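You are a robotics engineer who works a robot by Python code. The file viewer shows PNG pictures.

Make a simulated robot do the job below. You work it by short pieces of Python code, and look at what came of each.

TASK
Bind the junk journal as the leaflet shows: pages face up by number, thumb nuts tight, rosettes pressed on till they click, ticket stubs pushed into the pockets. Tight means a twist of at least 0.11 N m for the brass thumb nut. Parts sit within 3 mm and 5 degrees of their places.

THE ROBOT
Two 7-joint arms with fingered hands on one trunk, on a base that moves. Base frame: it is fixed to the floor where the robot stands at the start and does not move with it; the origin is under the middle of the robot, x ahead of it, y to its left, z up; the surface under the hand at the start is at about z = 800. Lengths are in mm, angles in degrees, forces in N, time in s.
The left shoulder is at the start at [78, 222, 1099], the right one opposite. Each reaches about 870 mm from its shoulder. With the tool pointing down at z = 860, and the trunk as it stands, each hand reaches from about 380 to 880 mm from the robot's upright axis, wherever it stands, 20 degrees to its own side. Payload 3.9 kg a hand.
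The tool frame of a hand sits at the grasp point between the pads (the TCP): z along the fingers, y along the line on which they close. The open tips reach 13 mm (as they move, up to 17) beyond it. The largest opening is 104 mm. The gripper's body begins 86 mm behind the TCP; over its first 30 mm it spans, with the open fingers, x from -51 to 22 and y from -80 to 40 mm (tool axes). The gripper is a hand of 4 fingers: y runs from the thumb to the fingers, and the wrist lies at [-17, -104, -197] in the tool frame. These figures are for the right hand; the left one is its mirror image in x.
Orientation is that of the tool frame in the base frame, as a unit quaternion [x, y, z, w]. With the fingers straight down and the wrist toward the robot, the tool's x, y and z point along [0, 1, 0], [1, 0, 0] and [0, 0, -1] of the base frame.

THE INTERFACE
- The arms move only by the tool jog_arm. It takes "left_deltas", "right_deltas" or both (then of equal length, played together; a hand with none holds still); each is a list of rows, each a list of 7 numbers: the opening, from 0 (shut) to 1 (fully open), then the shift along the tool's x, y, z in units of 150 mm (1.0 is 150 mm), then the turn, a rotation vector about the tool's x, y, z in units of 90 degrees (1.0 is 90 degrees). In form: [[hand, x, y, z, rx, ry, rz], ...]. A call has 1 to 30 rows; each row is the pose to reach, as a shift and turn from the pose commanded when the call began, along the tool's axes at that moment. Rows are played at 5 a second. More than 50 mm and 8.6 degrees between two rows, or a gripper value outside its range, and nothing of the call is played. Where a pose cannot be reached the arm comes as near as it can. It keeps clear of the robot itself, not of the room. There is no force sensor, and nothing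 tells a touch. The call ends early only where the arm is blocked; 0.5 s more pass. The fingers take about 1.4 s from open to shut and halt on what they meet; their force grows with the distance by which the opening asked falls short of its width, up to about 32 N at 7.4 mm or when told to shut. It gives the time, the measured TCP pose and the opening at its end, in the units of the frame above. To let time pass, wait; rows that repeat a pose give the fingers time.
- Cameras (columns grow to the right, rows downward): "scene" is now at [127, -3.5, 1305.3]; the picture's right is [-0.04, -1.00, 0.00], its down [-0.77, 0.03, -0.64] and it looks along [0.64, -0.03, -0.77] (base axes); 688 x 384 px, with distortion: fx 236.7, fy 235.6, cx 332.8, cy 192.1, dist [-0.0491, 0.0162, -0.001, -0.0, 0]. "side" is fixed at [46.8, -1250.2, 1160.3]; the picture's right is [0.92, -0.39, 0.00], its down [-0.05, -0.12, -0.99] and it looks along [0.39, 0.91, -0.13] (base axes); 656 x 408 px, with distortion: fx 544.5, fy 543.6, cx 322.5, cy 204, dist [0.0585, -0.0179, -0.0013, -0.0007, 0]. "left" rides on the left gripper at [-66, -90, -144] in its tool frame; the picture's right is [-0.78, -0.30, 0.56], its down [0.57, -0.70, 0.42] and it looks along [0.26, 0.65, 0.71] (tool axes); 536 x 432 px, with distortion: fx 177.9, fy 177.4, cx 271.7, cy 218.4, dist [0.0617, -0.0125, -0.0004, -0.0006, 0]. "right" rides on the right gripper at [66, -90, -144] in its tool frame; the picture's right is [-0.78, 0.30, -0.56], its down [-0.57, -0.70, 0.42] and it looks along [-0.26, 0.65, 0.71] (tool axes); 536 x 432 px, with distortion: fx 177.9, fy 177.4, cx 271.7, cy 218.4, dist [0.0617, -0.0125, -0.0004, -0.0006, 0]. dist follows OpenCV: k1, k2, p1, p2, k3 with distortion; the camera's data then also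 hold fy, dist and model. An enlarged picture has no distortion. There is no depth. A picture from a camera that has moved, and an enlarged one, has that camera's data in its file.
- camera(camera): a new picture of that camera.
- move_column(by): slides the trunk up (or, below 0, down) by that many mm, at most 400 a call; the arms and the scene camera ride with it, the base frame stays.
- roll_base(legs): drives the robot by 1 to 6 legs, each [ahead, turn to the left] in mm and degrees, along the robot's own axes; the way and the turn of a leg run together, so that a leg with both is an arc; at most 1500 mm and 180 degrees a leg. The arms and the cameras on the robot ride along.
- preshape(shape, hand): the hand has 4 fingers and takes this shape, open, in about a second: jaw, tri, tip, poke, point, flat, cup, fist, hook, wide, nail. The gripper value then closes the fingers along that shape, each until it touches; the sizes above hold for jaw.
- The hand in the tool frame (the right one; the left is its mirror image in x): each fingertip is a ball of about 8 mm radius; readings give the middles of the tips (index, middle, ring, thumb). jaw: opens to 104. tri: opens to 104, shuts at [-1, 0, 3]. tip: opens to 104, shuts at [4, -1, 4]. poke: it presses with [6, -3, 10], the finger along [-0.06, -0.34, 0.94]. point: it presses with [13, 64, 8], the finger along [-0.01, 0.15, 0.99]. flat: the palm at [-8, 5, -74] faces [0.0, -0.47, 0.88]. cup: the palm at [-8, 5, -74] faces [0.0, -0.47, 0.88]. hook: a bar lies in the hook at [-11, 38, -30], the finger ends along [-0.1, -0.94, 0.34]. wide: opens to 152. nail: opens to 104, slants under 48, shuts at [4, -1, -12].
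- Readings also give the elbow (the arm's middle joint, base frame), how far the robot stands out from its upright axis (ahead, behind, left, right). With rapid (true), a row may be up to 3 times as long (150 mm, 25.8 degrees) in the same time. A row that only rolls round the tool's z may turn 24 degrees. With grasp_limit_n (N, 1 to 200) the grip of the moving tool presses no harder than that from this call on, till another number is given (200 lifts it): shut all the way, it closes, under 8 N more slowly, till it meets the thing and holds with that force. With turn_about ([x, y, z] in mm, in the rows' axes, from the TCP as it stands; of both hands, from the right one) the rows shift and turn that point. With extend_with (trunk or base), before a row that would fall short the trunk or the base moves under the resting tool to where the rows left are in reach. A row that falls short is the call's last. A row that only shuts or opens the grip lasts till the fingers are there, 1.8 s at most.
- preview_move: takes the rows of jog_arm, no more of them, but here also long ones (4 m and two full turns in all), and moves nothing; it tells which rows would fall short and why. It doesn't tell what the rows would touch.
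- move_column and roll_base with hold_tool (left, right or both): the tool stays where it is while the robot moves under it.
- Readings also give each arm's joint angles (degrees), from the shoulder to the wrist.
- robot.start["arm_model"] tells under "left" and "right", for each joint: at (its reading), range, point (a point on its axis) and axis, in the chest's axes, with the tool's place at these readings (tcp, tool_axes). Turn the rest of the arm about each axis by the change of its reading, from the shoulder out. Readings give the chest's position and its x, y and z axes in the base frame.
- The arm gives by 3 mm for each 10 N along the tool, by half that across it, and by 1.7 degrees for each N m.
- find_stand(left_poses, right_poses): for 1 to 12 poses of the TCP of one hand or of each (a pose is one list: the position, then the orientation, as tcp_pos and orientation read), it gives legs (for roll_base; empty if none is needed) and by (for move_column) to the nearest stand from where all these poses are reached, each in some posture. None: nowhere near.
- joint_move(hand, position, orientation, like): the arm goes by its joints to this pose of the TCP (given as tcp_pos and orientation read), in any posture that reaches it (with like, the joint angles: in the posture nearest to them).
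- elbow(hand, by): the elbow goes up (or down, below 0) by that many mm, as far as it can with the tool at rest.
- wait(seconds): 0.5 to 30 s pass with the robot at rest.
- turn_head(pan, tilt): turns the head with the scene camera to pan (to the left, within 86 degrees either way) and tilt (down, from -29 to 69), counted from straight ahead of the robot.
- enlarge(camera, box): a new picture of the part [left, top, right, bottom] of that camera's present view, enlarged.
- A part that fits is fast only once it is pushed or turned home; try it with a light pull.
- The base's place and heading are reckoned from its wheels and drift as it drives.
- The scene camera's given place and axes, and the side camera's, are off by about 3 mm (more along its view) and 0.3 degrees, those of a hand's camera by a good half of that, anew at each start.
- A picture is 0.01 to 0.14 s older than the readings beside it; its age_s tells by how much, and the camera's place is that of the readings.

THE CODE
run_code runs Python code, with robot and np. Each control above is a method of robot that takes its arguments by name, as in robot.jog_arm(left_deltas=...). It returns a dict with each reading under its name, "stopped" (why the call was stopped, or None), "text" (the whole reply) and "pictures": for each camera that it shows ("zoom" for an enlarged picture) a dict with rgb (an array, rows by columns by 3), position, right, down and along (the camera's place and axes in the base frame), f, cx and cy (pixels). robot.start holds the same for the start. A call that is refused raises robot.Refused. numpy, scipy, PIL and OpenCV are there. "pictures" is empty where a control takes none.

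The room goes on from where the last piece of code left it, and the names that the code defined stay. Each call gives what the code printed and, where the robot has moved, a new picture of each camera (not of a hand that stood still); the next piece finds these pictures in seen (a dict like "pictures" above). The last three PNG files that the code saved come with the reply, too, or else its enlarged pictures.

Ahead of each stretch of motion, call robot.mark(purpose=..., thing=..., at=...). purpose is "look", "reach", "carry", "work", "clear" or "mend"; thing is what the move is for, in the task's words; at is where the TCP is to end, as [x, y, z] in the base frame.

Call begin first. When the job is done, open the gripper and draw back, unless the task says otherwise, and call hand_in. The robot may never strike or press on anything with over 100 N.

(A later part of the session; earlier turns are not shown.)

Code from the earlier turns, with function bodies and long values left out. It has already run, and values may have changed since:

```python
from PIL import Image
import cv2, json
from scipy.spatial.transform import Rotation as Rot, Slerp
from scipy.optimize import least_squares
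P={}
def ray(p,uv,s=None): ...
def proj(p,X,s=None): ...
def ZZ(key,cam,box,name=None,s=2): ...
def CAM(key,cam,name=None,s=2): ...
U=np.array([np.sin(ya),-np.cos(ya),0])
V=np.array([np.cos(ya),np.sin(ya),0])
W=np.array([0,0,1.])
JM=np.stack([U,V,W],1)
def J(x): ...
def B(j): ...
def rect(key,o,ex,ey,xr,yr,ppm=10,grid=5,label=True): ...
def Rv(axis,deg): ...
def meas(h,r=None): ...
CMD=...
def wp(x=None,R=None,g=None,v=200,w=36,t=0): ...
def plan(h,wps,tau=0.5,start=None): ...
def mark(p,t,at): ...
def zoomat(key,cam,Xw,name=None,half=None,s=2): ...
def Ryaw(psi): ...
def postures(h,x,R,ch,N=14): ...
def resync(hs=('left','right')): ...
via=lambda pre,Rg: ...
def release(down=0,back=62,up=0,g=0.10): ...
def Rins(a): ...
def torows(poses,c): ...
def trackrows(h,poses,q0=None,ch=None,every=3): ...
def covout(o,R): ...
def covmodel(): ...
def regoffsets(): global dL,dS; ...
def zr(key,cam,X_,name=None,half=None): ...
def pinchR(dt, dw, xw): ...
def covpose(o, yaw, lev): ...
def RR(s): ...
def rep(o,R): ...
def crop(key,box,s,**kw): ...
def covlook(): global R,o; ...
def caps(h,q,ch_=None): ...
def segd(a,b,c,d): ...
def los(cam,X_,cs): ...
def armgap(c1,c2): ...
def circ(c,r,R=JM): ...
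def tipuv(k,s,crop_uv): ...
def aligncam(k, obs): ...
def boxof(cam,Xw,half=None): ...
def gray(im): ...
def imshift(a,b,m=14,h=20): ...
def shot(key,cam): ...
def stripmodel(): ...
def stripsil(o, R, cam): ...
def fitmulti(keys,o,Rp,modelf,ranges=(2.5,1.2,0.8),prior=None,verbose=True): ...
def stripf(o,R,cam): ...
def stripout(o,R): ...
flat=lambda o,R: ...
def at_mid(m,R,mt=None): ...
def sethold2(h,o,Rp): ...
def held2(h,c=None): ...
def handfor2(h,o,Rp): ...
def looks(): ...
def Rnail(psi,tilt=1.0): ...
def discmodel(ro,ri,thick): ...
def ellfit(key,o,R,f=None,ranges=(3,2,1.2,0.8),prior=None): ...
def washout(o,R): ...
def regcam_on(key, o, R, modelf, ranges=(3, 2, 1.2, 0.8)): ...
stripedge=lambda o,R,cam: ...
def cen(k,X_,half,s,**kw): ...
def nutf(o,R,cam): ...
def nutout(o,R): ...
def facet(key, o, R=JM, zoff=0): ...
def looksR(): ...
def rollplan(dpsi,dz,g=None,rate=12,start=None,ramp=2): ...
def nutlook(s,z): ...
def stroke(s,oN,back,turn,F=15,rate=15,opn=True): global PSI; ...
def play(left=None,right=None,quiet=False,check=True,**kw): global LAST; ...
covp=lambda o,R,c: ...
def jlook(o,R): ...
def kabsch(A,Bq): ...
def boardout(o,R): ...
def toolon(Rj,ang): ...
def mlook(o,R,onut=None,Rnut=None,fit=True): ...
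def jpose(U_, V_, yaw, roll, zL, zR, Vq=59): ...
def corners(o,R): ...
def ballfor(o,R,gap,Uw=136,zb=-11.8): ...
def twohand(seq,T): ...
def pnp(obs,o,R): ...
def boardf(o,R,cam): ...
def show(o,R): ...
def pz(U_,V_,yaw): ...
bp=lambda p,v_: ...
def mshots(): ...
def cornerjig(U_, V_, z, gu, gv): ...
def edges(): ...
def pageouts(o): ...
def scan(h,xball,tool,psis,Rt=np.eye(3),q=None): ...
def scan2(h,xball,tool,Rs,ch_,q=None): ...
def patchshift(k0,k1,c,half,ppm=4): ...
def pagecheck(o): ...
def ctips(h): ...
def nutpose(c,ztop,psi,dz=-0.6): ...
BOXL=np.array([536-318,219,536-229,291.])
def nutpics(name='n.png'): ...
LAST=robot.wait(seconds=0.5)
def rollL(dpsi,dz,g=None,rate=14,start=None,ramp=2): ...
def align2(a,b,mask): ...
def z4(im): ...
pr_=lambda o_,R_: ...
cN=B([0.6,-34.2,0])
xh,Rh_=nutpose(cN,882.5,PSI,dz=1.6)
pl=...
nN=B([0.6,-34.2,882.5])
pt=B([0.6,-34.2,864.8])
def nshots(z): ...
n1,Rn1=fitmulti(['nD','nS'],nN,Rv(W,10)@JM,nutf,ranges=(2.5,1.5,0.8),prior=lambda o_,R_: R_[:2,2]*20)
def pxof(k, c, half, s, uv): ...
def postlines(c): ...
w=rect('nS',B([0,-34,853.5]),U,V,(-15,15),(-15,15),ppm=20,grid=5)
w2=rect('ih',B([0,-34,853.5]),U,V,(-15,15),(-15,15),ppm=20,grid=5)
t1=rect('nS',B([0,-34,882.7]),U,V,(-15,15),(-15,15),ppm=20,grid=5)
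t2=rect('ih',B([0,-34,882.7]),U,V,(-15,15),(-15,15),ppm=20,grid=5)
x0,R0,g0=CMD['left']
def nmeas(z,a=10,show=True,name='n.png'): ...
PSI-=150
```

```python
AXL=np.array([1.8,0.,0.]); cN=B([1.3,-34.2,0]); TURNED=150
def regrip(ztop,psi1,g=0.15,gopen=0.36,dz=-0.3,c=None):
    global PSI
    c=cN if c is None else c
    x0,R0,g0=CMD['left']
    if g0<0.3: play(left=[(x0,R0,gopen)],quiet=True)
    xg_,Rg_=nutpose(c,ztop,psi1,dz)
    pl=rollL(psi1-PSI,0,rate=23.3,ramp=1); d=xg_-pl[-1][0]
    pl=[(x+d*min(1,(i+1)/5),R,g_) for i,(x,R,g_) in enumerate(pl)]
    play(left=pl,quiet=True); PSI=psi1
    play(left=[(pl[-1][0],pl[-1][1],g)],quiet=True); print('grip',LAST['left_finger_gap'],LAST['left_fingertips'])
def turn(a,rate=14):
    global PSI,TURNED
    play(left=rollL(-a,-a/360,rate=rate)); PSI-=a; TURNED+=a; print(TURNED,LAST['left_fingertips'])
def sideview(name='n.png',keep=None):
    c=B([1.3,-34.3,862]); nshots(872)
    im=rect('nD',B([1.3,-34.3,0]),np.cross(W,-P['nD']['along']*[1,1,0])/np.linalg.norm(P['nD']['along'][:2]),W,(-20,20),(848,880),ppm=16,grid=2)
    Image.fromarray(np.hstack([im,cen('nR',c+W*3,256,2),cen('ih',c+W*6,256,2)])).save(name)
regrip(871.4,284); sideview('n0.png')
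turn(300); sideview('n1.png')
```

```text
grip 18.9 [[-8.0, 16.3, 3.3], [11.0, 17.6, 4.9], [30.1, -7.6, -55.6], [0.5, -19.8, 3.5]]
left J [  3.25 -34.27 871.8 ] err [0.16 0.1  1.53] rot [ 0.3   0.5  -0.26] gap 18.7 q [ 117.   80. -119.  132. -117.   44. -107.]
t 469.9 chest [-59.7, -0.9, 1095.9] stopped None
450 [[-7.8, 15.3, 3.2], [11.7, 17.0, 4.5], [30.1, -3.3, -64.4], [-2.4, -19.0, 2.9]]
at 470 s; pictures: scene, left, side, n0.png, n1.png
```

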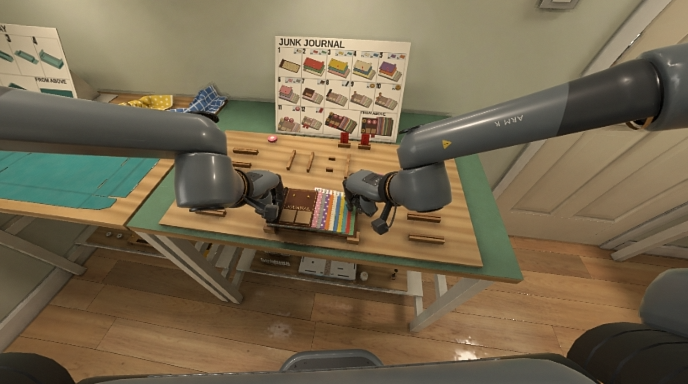

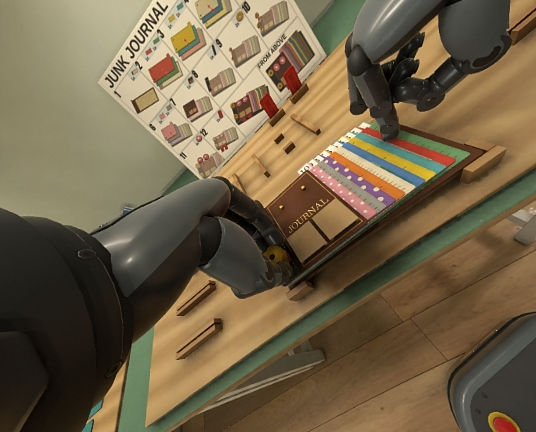

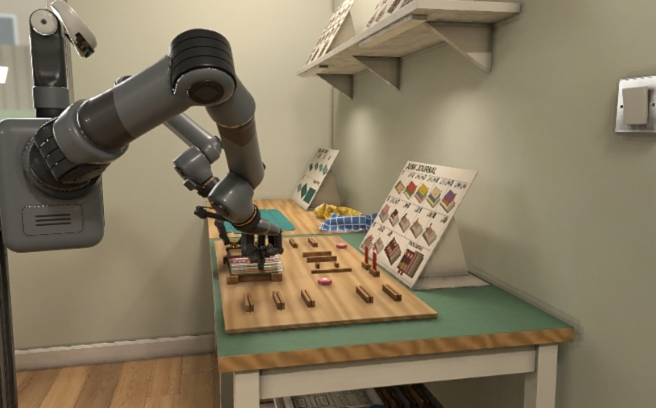

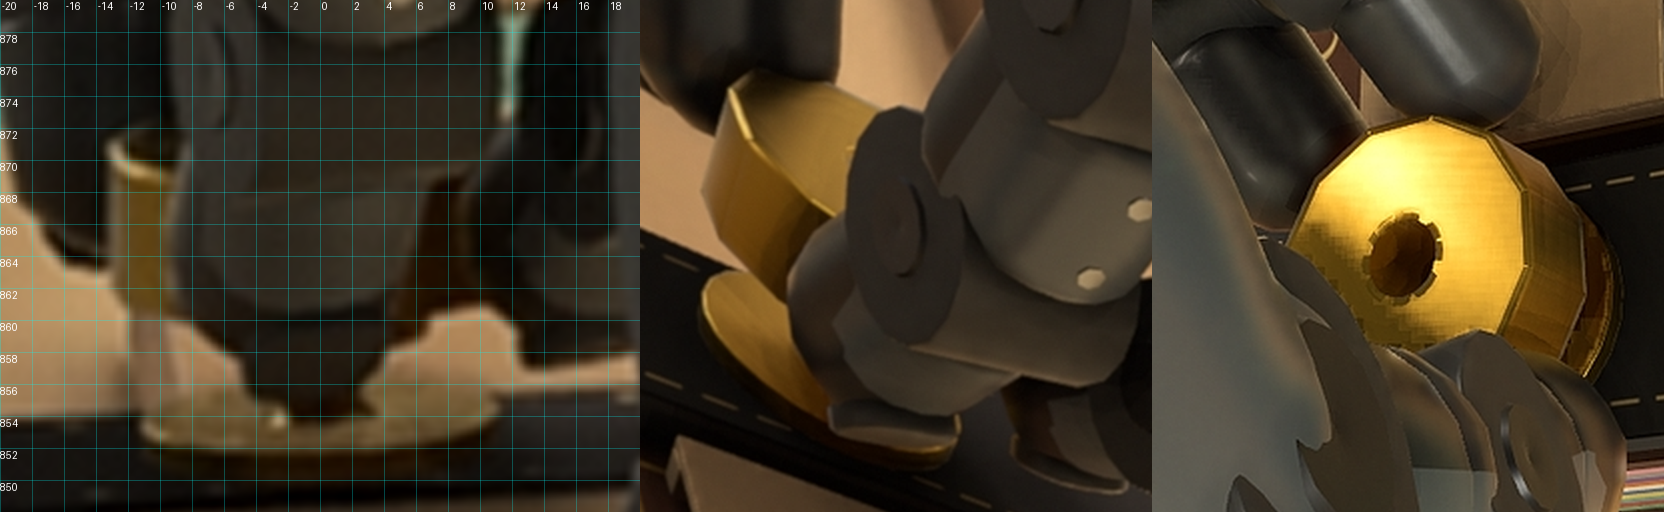

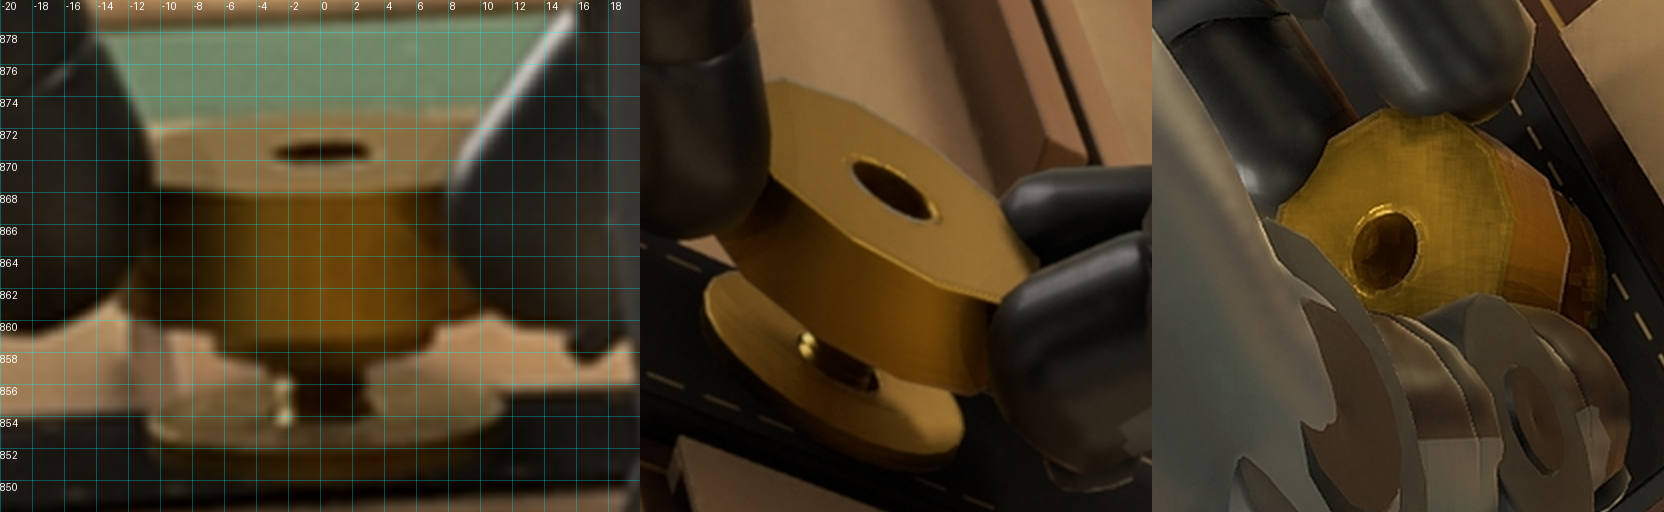

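```python
z=870.5
for i in range(2):
    regrip(z,284,dz=-0.6); turn(300); z-=300/360; sideview('n%d.png'%i)
    assert LAST['left_fingertips'][3][0]>-6.5
```

```text
grip 17.5 [[-8.4, 17.1, 4.1], [10.9, 16.4, 3.7], [30.5, -7.1, -59.2], [0.2, -20.7, 3.2]]
left J [  2.64 -35.3  869.3 ] err [-0.46 -0.94  0.23] rot [ 0.15  0.33 -0.26] gap 16.8 q [ 115.   80. -118.  133. -118.   44. -108.]
t 481.5 chest [-59.1, -0.3, 1097.1] stopped None
750 [[-8.4, 18.0, 3.1], [10.9, 16.4, 3.7], [30.5, -4.5, -64.2], [1.4, -19.3, 3.4]]
grip 18.4 [[-9.0, 15.0, 4.1], [10.8, 17.3, 3.5], [30.3, -7.7, -61.0], [0.2, -20.3, 3.4]]
left J [  5.23 -36.64 869.  ] err [ 2.14 -2.28  0.77] rot [0.15 0.17 0.06] gap 16.9 q [ 115.   80. -117.  132. -117.   44. -108.]
t 493.1 chest [-60.2, -0.1, 1096.9] stopped None
1050 [[-8.2, 15.6, 4.4], [10.7, 17.9, 4.2], [30.6, -4.6, -63.6], [-2.5, -18.5, 3.5]]
at 493 s; pictures: scene, side, n0.png, n1.png
```

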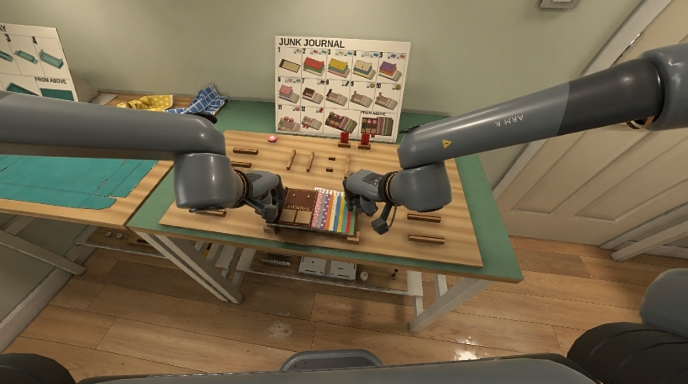

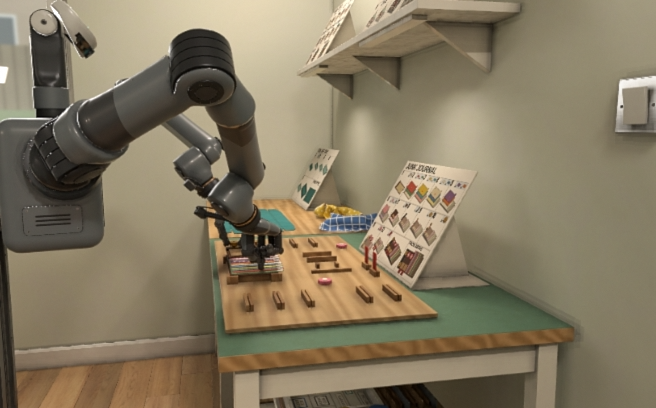

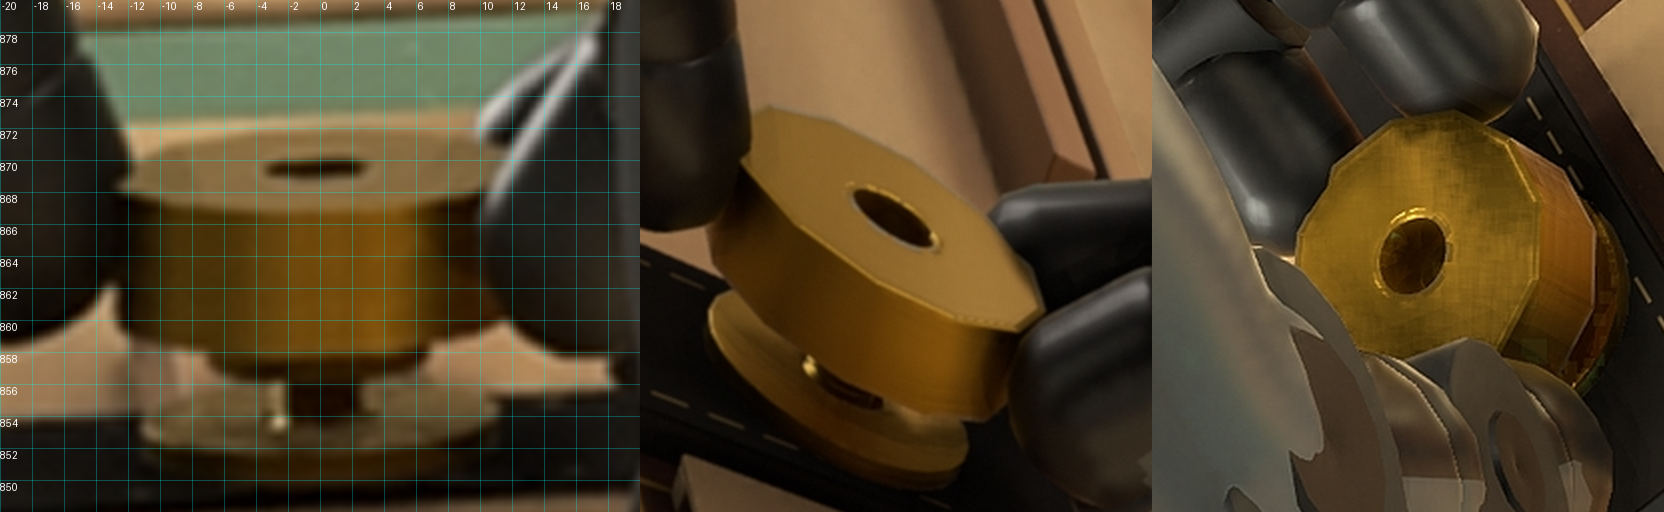

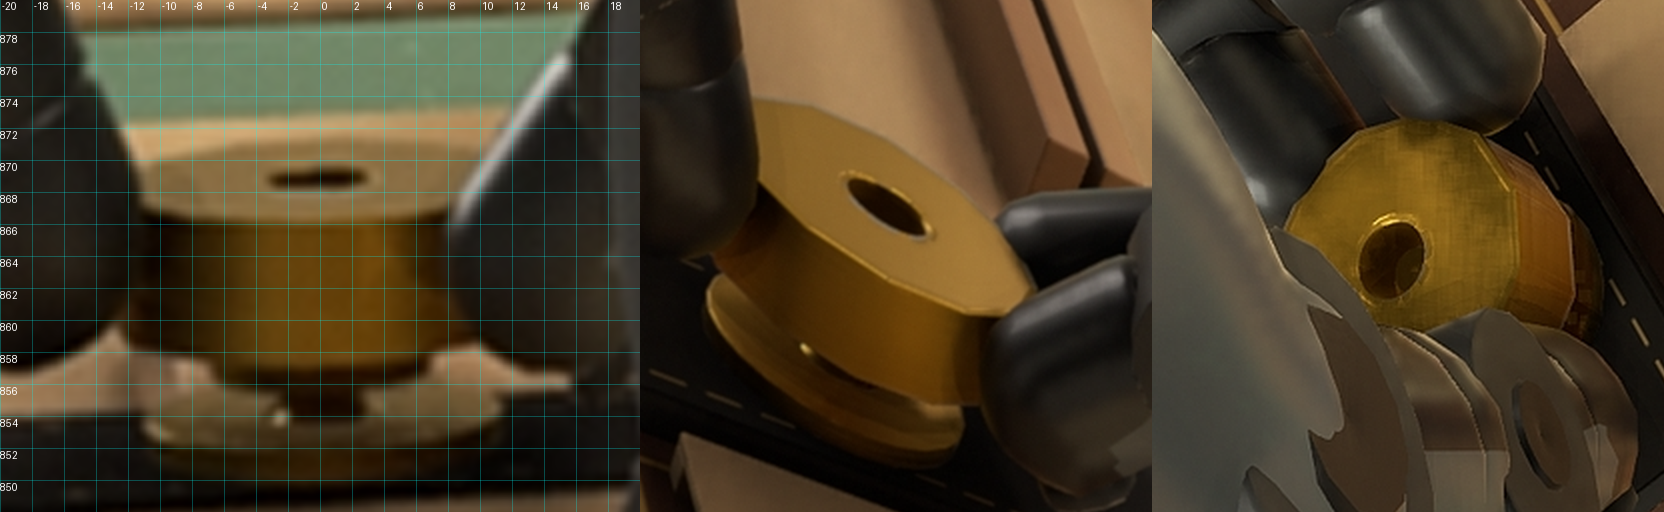

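```python
z=868.85
regrip(z,284,dz=-0.6); turn(300); z-=300/360; sideview('n0.png')
def load():
    x,R=meas('left'); return LAST['left_fingertips'][3][0], np.degrees(Rot.from_matrix(R@CMD['left'][1].T).as_rotvec())[2]
print(load())
assert load()[0]>-6.5
regrip(z,284,dz=-0.5); turn(130); print(load()); sideview('n1.png')
```

```text
grip 20.3 [[-8.4, 17.0, 4.1], [11.4, 17.2, 3.9], [29.8, -7.3, -56.0], [-0.2, -21.2, 3.2]]
left J [  1.63 -35.9  869.  ] err [-1.46 -1.54  1.58] rot [ 0.32  0.18 -0.51] gap 16.8 q [ 114.   80. -116.  133. -118.   44. -108.]
t 504.4 chest [-60.2, 1.2, 1097.9] stopped None
1350 [[-8.5, 18.0, 4.5], [10.3, 17.6, 4.2], [30.5, -4.3, -65.3], [0.5, -18.9, 3.2]]
(0.5, np.float64(-0.5124049025076045))
grip 16.8 [[-8.6, 16.0, 4.8], [11.0, 17.6, 4.6], [30.1, -6.9, -56.9], [0.0, -20.6, 3.4]]
left J [ -2.44 -35.35 868.9 ] err [-2.01 -1.63  1.74] rot [-0.25 -0.23  0.01] gap 17.5 q [  96.   49. -104.   87.  -58.  101.   23.]
t 513.6 chest [-60.0, -0.7, 1097.6] stopped None
1480 [[-8.6, 16.0, 4.8], [11.4, 17.2, 4.4], [30.4, -3.5, -63.6], [-0.7, -18.9, 2.7]]
(-0.7, np.float64(0.010766383868071806))
at 514 s; pictures: scene, left, side, n0.png, n1.png
```

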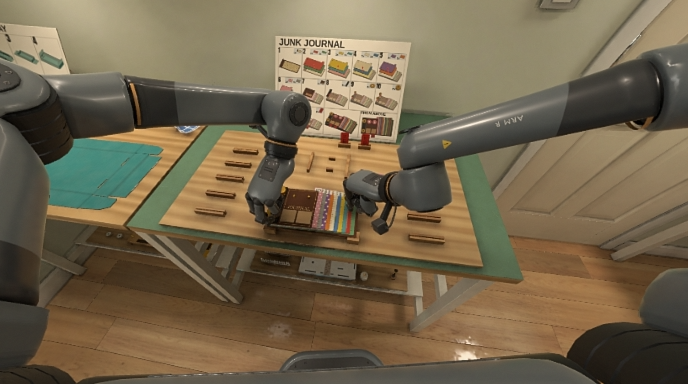

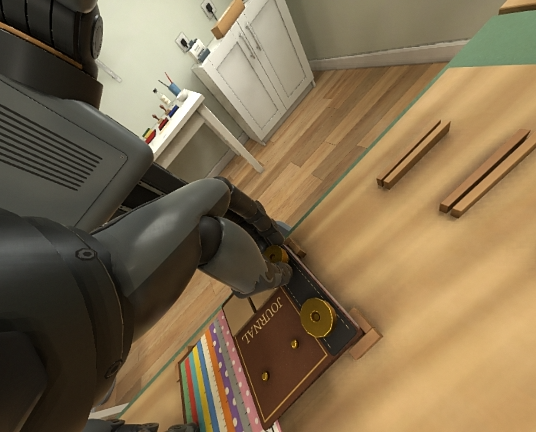

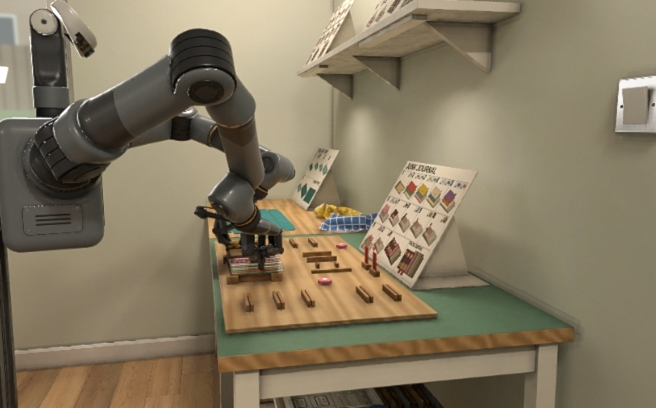

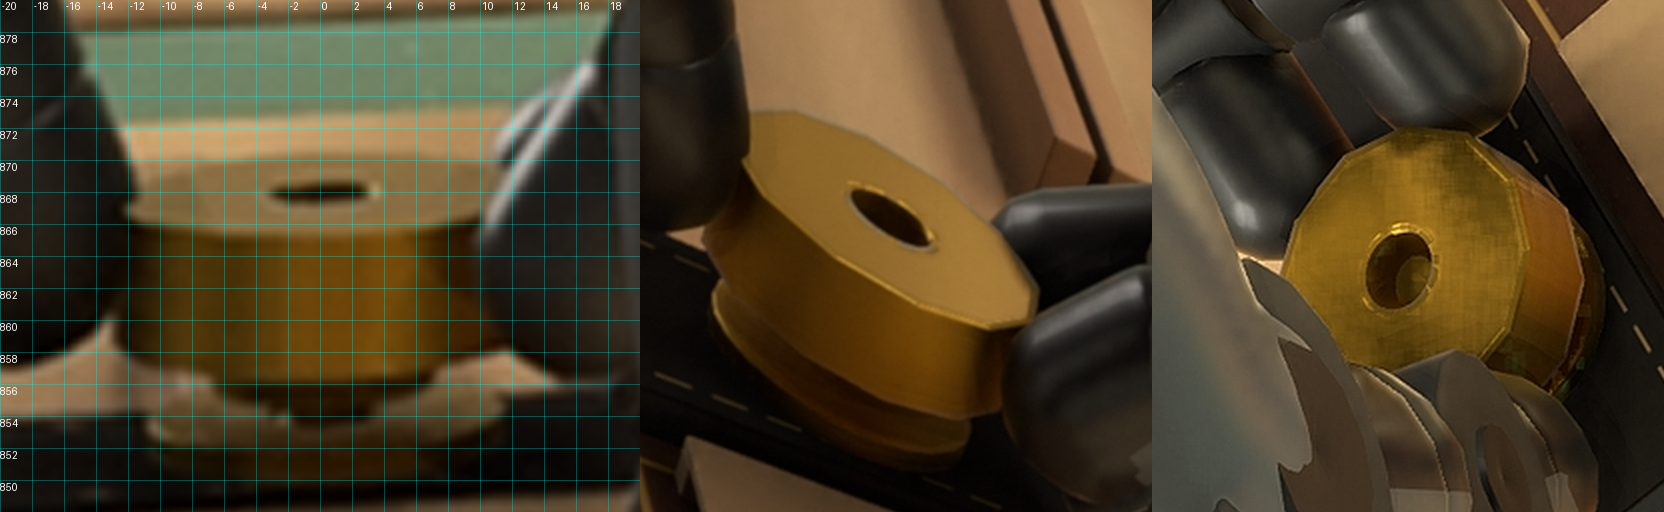

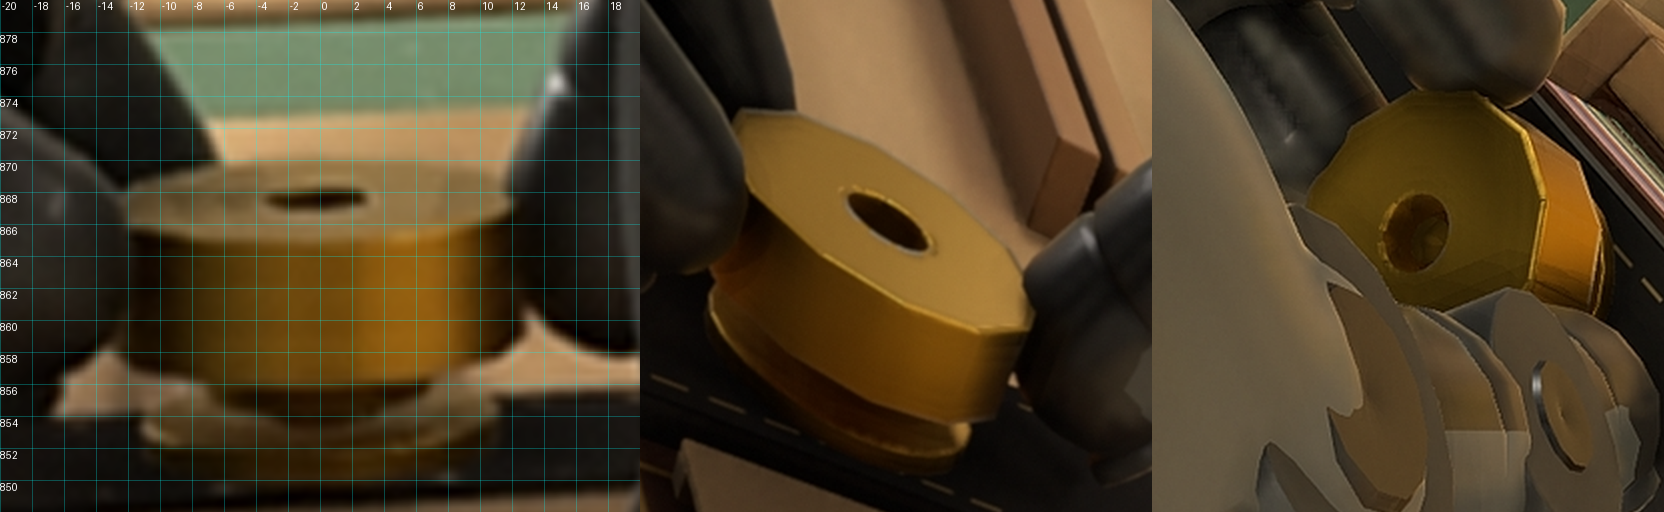

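```python
ims=[]
while PSI-40>=-27:
    play(left=rollL(-40,-40/360,rate=14,ramp=1),quiet=True); PSI-=40; TURNED+=40
    print(PSI,load(),LAST['left_finger_gap'],LAST['left_fingertips'],JM.T@(meas('left')[0]-CMD['left'][0]))
    ZZ('ih','left',BOXL); ims.append(P['ih']['rgb'][100:380,200:480])
    if load()[0]<-4.5: break
Image.fromarray(np.hstack(ims)).resize((420*len(ims),420),Image.LANCZOS).save('a.png'); sideview('n1.png')
```

```text
114 (-1.9, np.float64(-0.09870543338393736)) 17.5 [[-8.6, 16.0, 4.8], [11.4, 17.2, 4.4], [30.4, -3.5, -63.6], [-1.9, -19.6, 2.6]] [-1.43  0.77  0.46]
74 (-1.9, np.float64(0.2581585707213818)) 17.7 [[-8.6, 16.0, 4.8], [11.4, 17.2, 4.4], [30.4, -3.5, -63.6], [-1.9, -19.6, 2.6]] [ 0.33 -0.61  0.67]
34 (-5.4, np.float64(0.050540125719538524)) 17.8 [[-7.8, 17.1, 3.6], [11.4, 17.2, 4.4], [30.4, -3.5, -63.6], [-5.4, -18.1, 3.1]] [ 0.54 -1.16  0.88]
at 517 s; pictures: scene, left, side, a.png, n1.png
```

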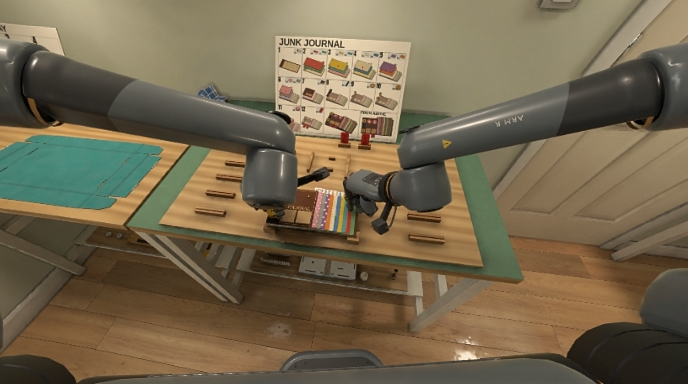

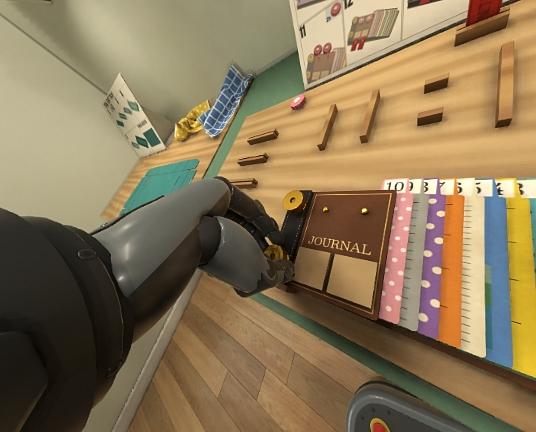

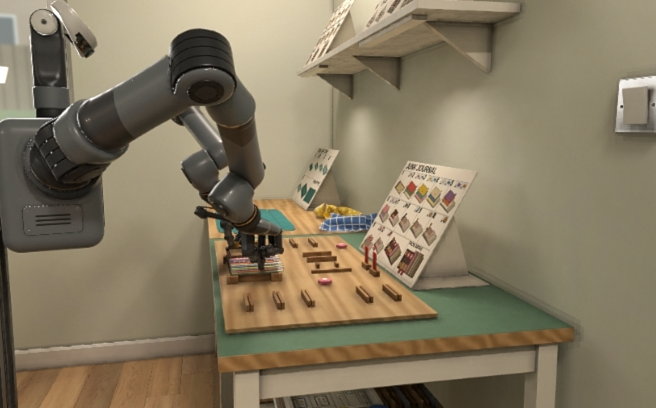

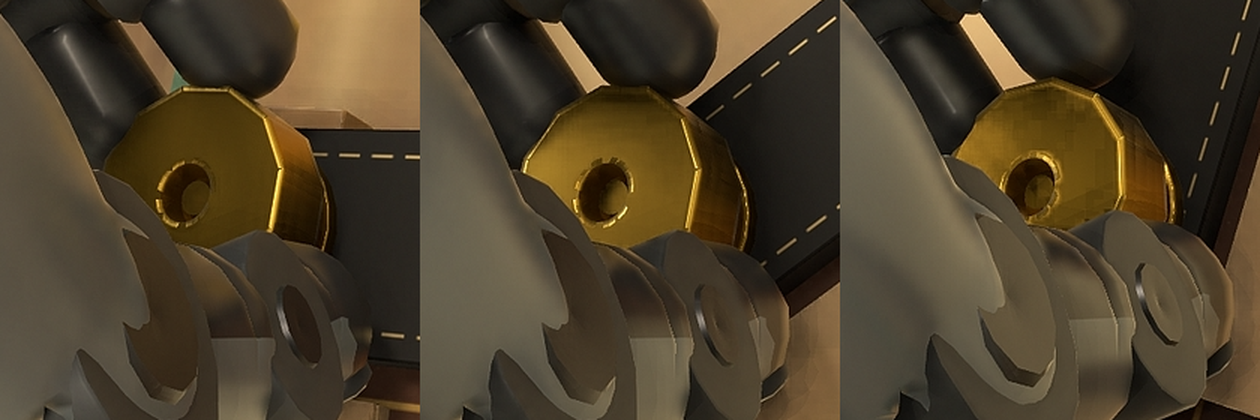

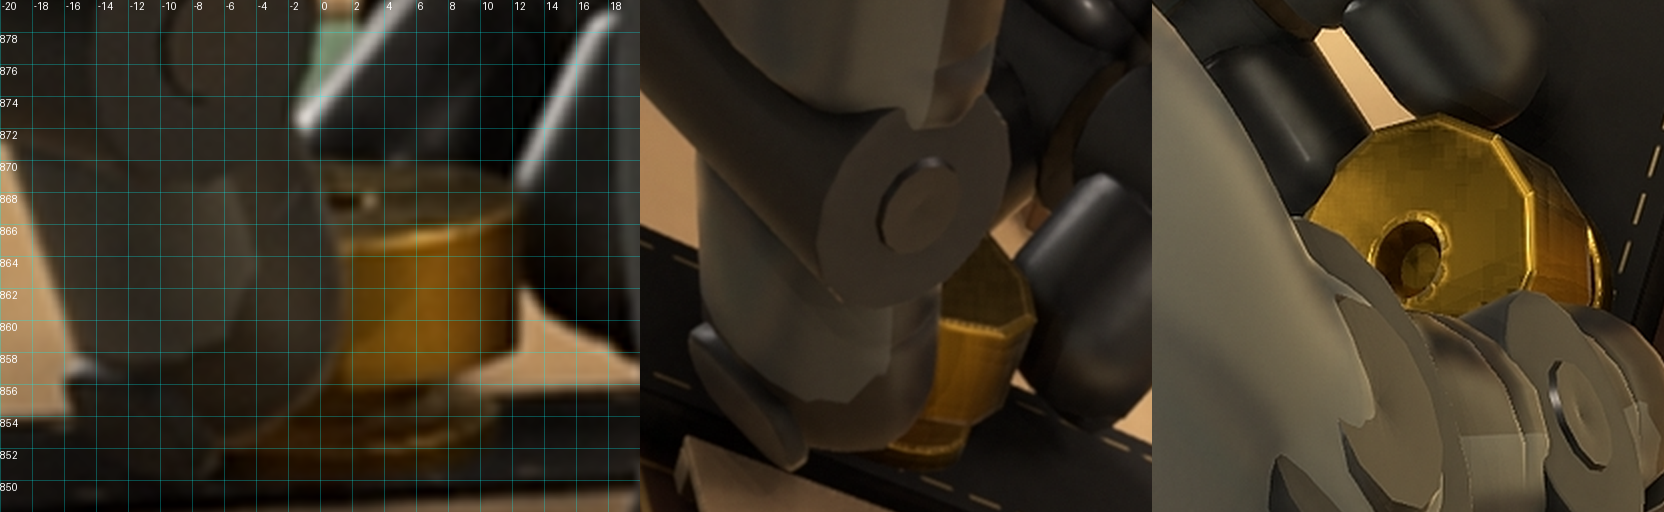

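```python
def nutang():
    pr_=lambda o_,R_: np.r_[R_[:2,2]*100,(J(o_)[2]-867)*5]
    c=B([1.3,-34.3,867]); 
    # hole centre from a hole-only fit, then the facet harmonic
    hf=lambda o,R,cam: tuple(a[48:] for a in nutf(o,R,cam))
    o_,R_=fitmulti(['ih'],c,JM,nutf,ranges=(2.5,1.5,1.0),prior=pr_,verbose=False)
    return np.round(facet('ih',o_)[:2],2),rect('ih',o_,U,V,(-16,16),(-16,16),ppm=14,grid=0)
a,im=nutang(); print(PSI,a); ims=[im]
for i in range(2):
    play(left=rollL(-20,0,rate=10,ramp=1),quiet=True); PSI-=20; TURNED+=20
    print(PSI,load(),LAST['left_finger_gap'],LAST['left_fingertips'],JM.T@(meas('left')[0]-CMD['left'][0]))
    ZZ('ih','left',BOXL); a,im=nutang(); print(a); ims.append(im)
    if load()[0]<-11: break
Image.fromarray(np.hstack(ims)).save('a.png')
```

```text
34 [11.17  0.19]
14 (-8.7, np.float64(0.21987401297192424)) 18.3 [[-7.8, 17.1, 3.6], [11.4, 17.2, 4.4], [30.4, -3.5, -63.6], [-8.7, -18.5, 2.7]] [-1.33 -1.24 -1.02]
[24.97  0.12]
-6 (-6.0, np.float64(-0.23837996606820638)) 17.5 [[-8.2, 16.0, 3.8], [11.4, 17.2, 4.4], [30.4, -3.5, -63.6], [-6.0, -17.5, 3.1]] [ 0.62 -1.05  0.38]
[25.92  0.21]
at 519 s; pictures: scene, left, side, a.png
```

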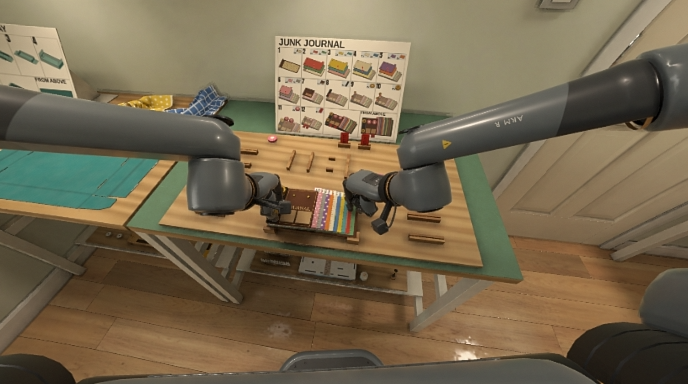

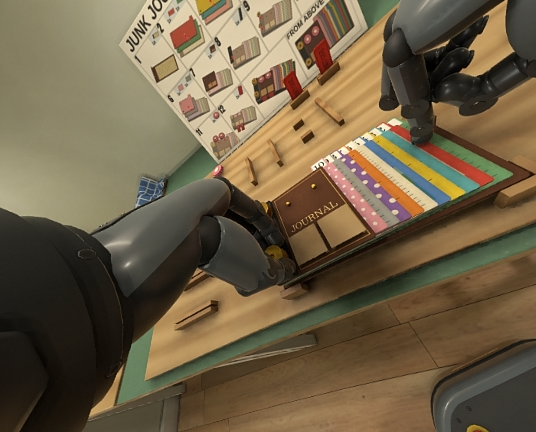

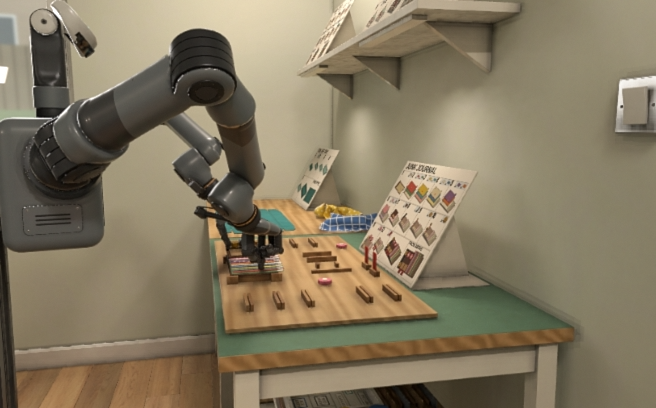

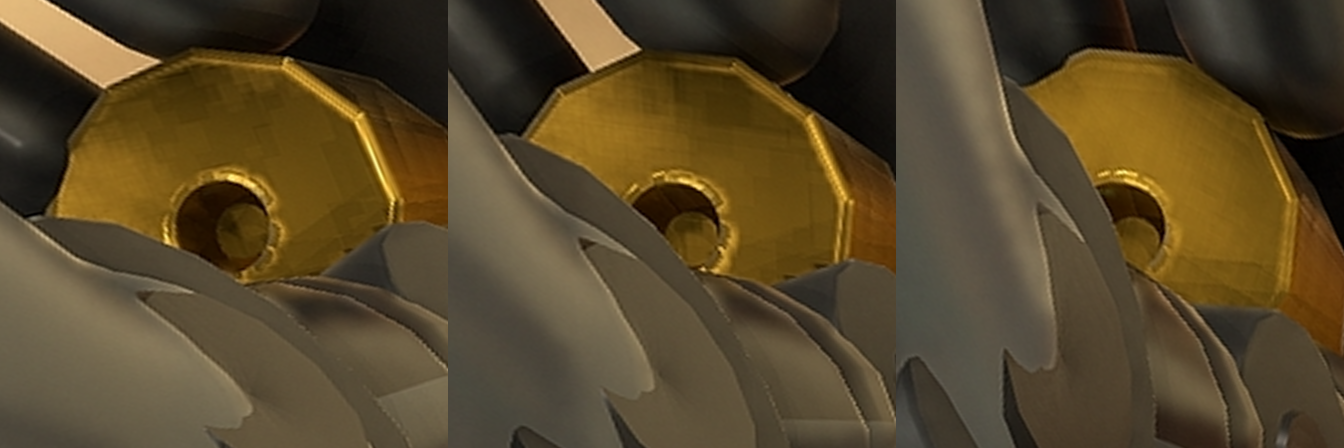

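```python
x0,R0,_=CMD['left']
play(left=[(x0,R0,0.105)],grasp_limit_n=28); print(LAST['left_fingertips'])
ZZ('ih','left',BOXL); a,im=nutang(); ims=[im]
play(left=rollL(-20,0,rate=10,ramp=1)); PSI-=20; TURNED+=20
print(PSI,load(),LAST['left_finger_gap'],LAST['left_fingertips'])
ZZ('ih','left',BOXL); a,im=nutang(); print(a); ims.append(im)
Image.fromarray(np.hstack(ims)).save('a.png')
def rotbetween(k0,k1,region):
    # small rotation+translation of a hand camera from tracked features; points assumed on plane z=812 inside the plate, else far
    a,b=[cv2.cvtColor(P[k]['rgb'],cv2.COLOR_RGB2GRAY) for k in (k0,k1)]
    pts=cv2.goodFeaturesToTrack(a,400,0.01,6,mask=region); p1,st,er=cv2.calcOpticalFlowPyrLK(a,b,pts,None,winSize=(17,17)); ok=(st[:,0]==1)&(er[:,0]<6)
    p=P[k0]; d0=np.array([ray(p,q,1)[1] for q in pts[ok,0]]); d1=np.array([ray(p,q,1)[1] for q in p1[ok,0]])
    d0/=np.linalg.norm(d0,axis=1)[:,None]; d1/=np.linalg.norm(d1,axis=1)[:,None]
    t=(815-p['position'][2])/np.minimum(d0[:,2],-1e-3); X=J(p['position']+d0*t[:,None]); ontab=(X[:,1]>-100)&(X[:,1]<420)&(abs(X[:,0])<900)
    t=np.where(ontab,t,np.clip((0-p['position'][2])/np.minimum(d0[:,2],-1e-3),0,2500))
    def rs(x):
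        v=d0*t[:,None]-x[:3]; v/=np.linalg.norm(v,axis=1)[:,None]; return ((v@Rot.from_rotvec(np.radians(x[3:])).as_matrix()-d1)*178).ravel()
    s=least_squares(rs,np.zeros(6),loss='cauchy',f_scale=0.15); print(ok.sum(),'res',np.median(np.abs(s.fun)).round(3),'dcam',(JM.T@s.x[:3]).round(2),'drot',(JM.T@s.x[3:]).round(3)); return s.x
reg=np.full((432,536),255,np.uint8); cv2.fillPoly(reg,[np.array([[0,205],[100,215],[200,165],[240,165],[330,240],[315,300],[230,320],[190,300],[130,380],[110,431],[0,431]])],0); reg[:215,:110]=0
rotbetween('lb','la',reg); CAM('lc','left')
```

```text
left J [  4.18 -35.41 867.4 ] err [ 1.09 -1.36  0.58] rot [ 0.05  0.25 -0.32] gap 16.1 q [ 112.   77. -113.  133. -120.   53.  -95.]
t 519.7 chest [-60.1, -0.6, 1097.1] stopped None
[[-8.2, 16.0, 3.8], [10.5, 17.3, 4.2], [29.8, -6.7, -56.7], [-4.3, -17.4, 3.2]]
left J [  4.89 -35.38 868.4 ] err [ 1.85 -0.71  1.58] rot [ 0.08 -0.08  0.17] gap 13.7 q [ 112.   83. -117.  131. -113.   37. -124.]
t 520.9 chest [-60.2, -0.6, 1097.1] stopped None
-26 (-8.0, np.float64(0.1687230266101174)) 13.7 [[-8.1, 13.8, 4.7], [10.7, 18.3, 5.6], [29.9, -6.3, -55.6], [-8.0, -17.1, 3.1]]
[24.67  0.52]
3 res 0.0 dcam [104.33 -30.77 124.51] drot [13.18 28.22  7.27]
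at 521 s; pictures: scene, left, side, a.png
```

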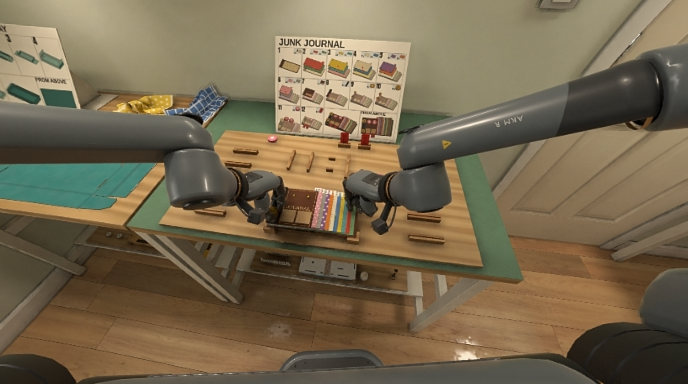

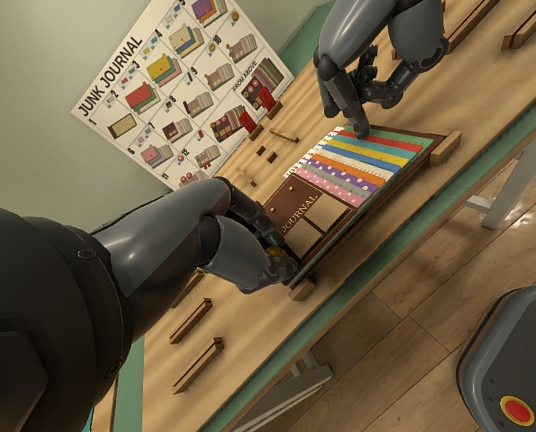

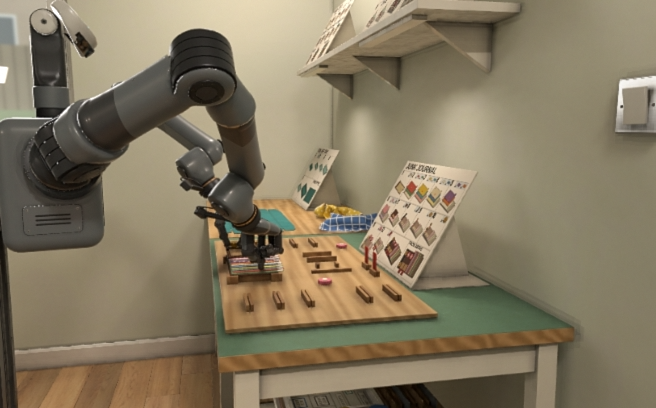

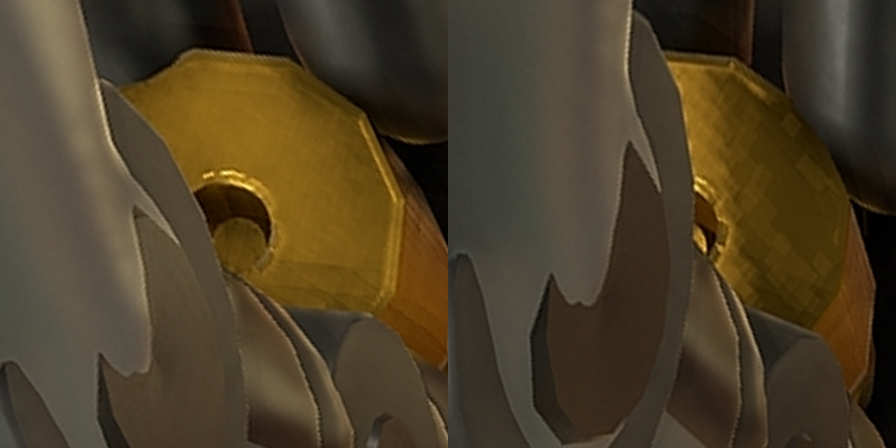

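```python
Ra_=meas('left'); x0,R0,_=CMD['left']; play(left=[(x0,R0,0.38)]); CAM('ld','left'); Rb_=meas('left')
print(JM.T@(Ra_[0]-Rb_[0]),np.degrees(JM.T@Rot.from_matrix(Ra_[1]@Rb_[1].T).as_rotvec()))
def rotbetween(k0,k1,region,name=None):
    def g(k):
        a=np.log(P[k]['rgb'].astype(np.float32).mean(2)+15); a=cv2.GaussianBlur(a,(0,0),0.9)-cv2.GaussianBlur(a,(0,0),6); return np.clip(128+250*a,0,255).astype(np.uint8)
    a,b=g(k0),g(k1)
    pts=cv2.goodFeaturesToTrack(a,300,0.04,7,mask=region,blockSize=7); p1,st,er=cv2.calcOpticalFlowPyrLK(a,b,pts,None,winSize=(19,19),maxLevel=2); ok=(st[:,0]==1)&(er[:,0]<np.percentile(er,80))
    p=P[k0]; d0=np.array([ray(p,q,1)[1] for q in pts[ok,0]]); d1=np.array([ray(p,q,1)[1] for q in p1[ok,0]])
    d0/=np.linalg.norm(d0,axis=1)[:,None]; d1/=np.linalg.norm(d1,axis=1)[:,None]
    dz=np.minimum(d0[:,2],-1e-3); t=(820-p['position'][2])/dz; X=J(p['position']+d0*t[:,None]); ontab=(X[:,1]>-110)&(abs(X[:,0])<900)
    t=np.where(ontab,np.minimum(t,np.where(d0@V>0.05,(380-J(p['position'])[1])/np.maximum(d0@V,0.05),2500)),np.clip((0-p['position'][2])/dz,0,2500))
    def rs(x):
        v=d0*t[:,None]-x[:3]; v/=np.linalg.norm(v,axis=1)[:,None]; return ((v@Rot.from_rotvec(np.radians(x[3:])).as_matrix()-d1)*178).ravel()
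    s=least_squares(rs,np.zeros(6),loss='cauchy',f_scale=0.15); cov=np.linalg.inv(s.jac.T@s.jac)*0.1**2
    xt=meas('left')[0] if k0=='ld' else None
    print(ok.sum(),'res',np.median(np.abs(s.fun)).round(3),'dcam',(JM.T@s.x[:3]).round(2),'drot',np.array2string(JM.T@s.x[3:],precision=3),'sd',np.array2string(np.sqrt(np.diag(cov))[3:],precision=3)); return s.x
x1=rotbetween('lb','la',reg)
reg2=reg.copy(); reg2[:140,300:460]=0; reg2[140:275,255:345]=0
x2=rotbetween('ld','lc',reg2)
print('dTCP near',JM.T@(x2[:3]+np.cross(np.radians(x2[3:]),CMD['left'][0]-P['ld']['position'])))
print('dTCP far',JM.T@(x1[:3]+np.cross(np.radians(x1[3:]),B([0.7,31.8,866])-P['lb']['position'])))
ZZ('ih','left',BOXL); a,im=nutang(); print(a); sideview('n1.png'); Image.fromarray(im).save('a.png')
```

```text
left J [  3.05 -35.32 867.5 ] err [ 0.01 -0.65  0.68] rot [0.   0.   0.01] gap 38.4 q [ 112.   84. -117.  131. -112.   37. -125.]
t 521.9 chest [-60.2, -0.4, 1097.1] stopped None
[ 1.84 -0.06  0.9 ] [ 0.08 -0.08  0.16]
75 res 0.052 dcam [-1.64 -1.01  0.73] drot [-0.358 -0.179  0.899] sd [0.016 0.013 0.007]
132 res 0.026 dcam [ 0.3  -0.34  0.1 ] drot [ 0.328 -0.041  0.164] sd [0.011 0.009 0.009]
dTCP near [0.1  0.39 0.68]
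dTCP far [ 0.56 -1.95  1.42]
[25.16  0.14]
at 522 s; pictures: scene, left, side, n1.png, a.png
```

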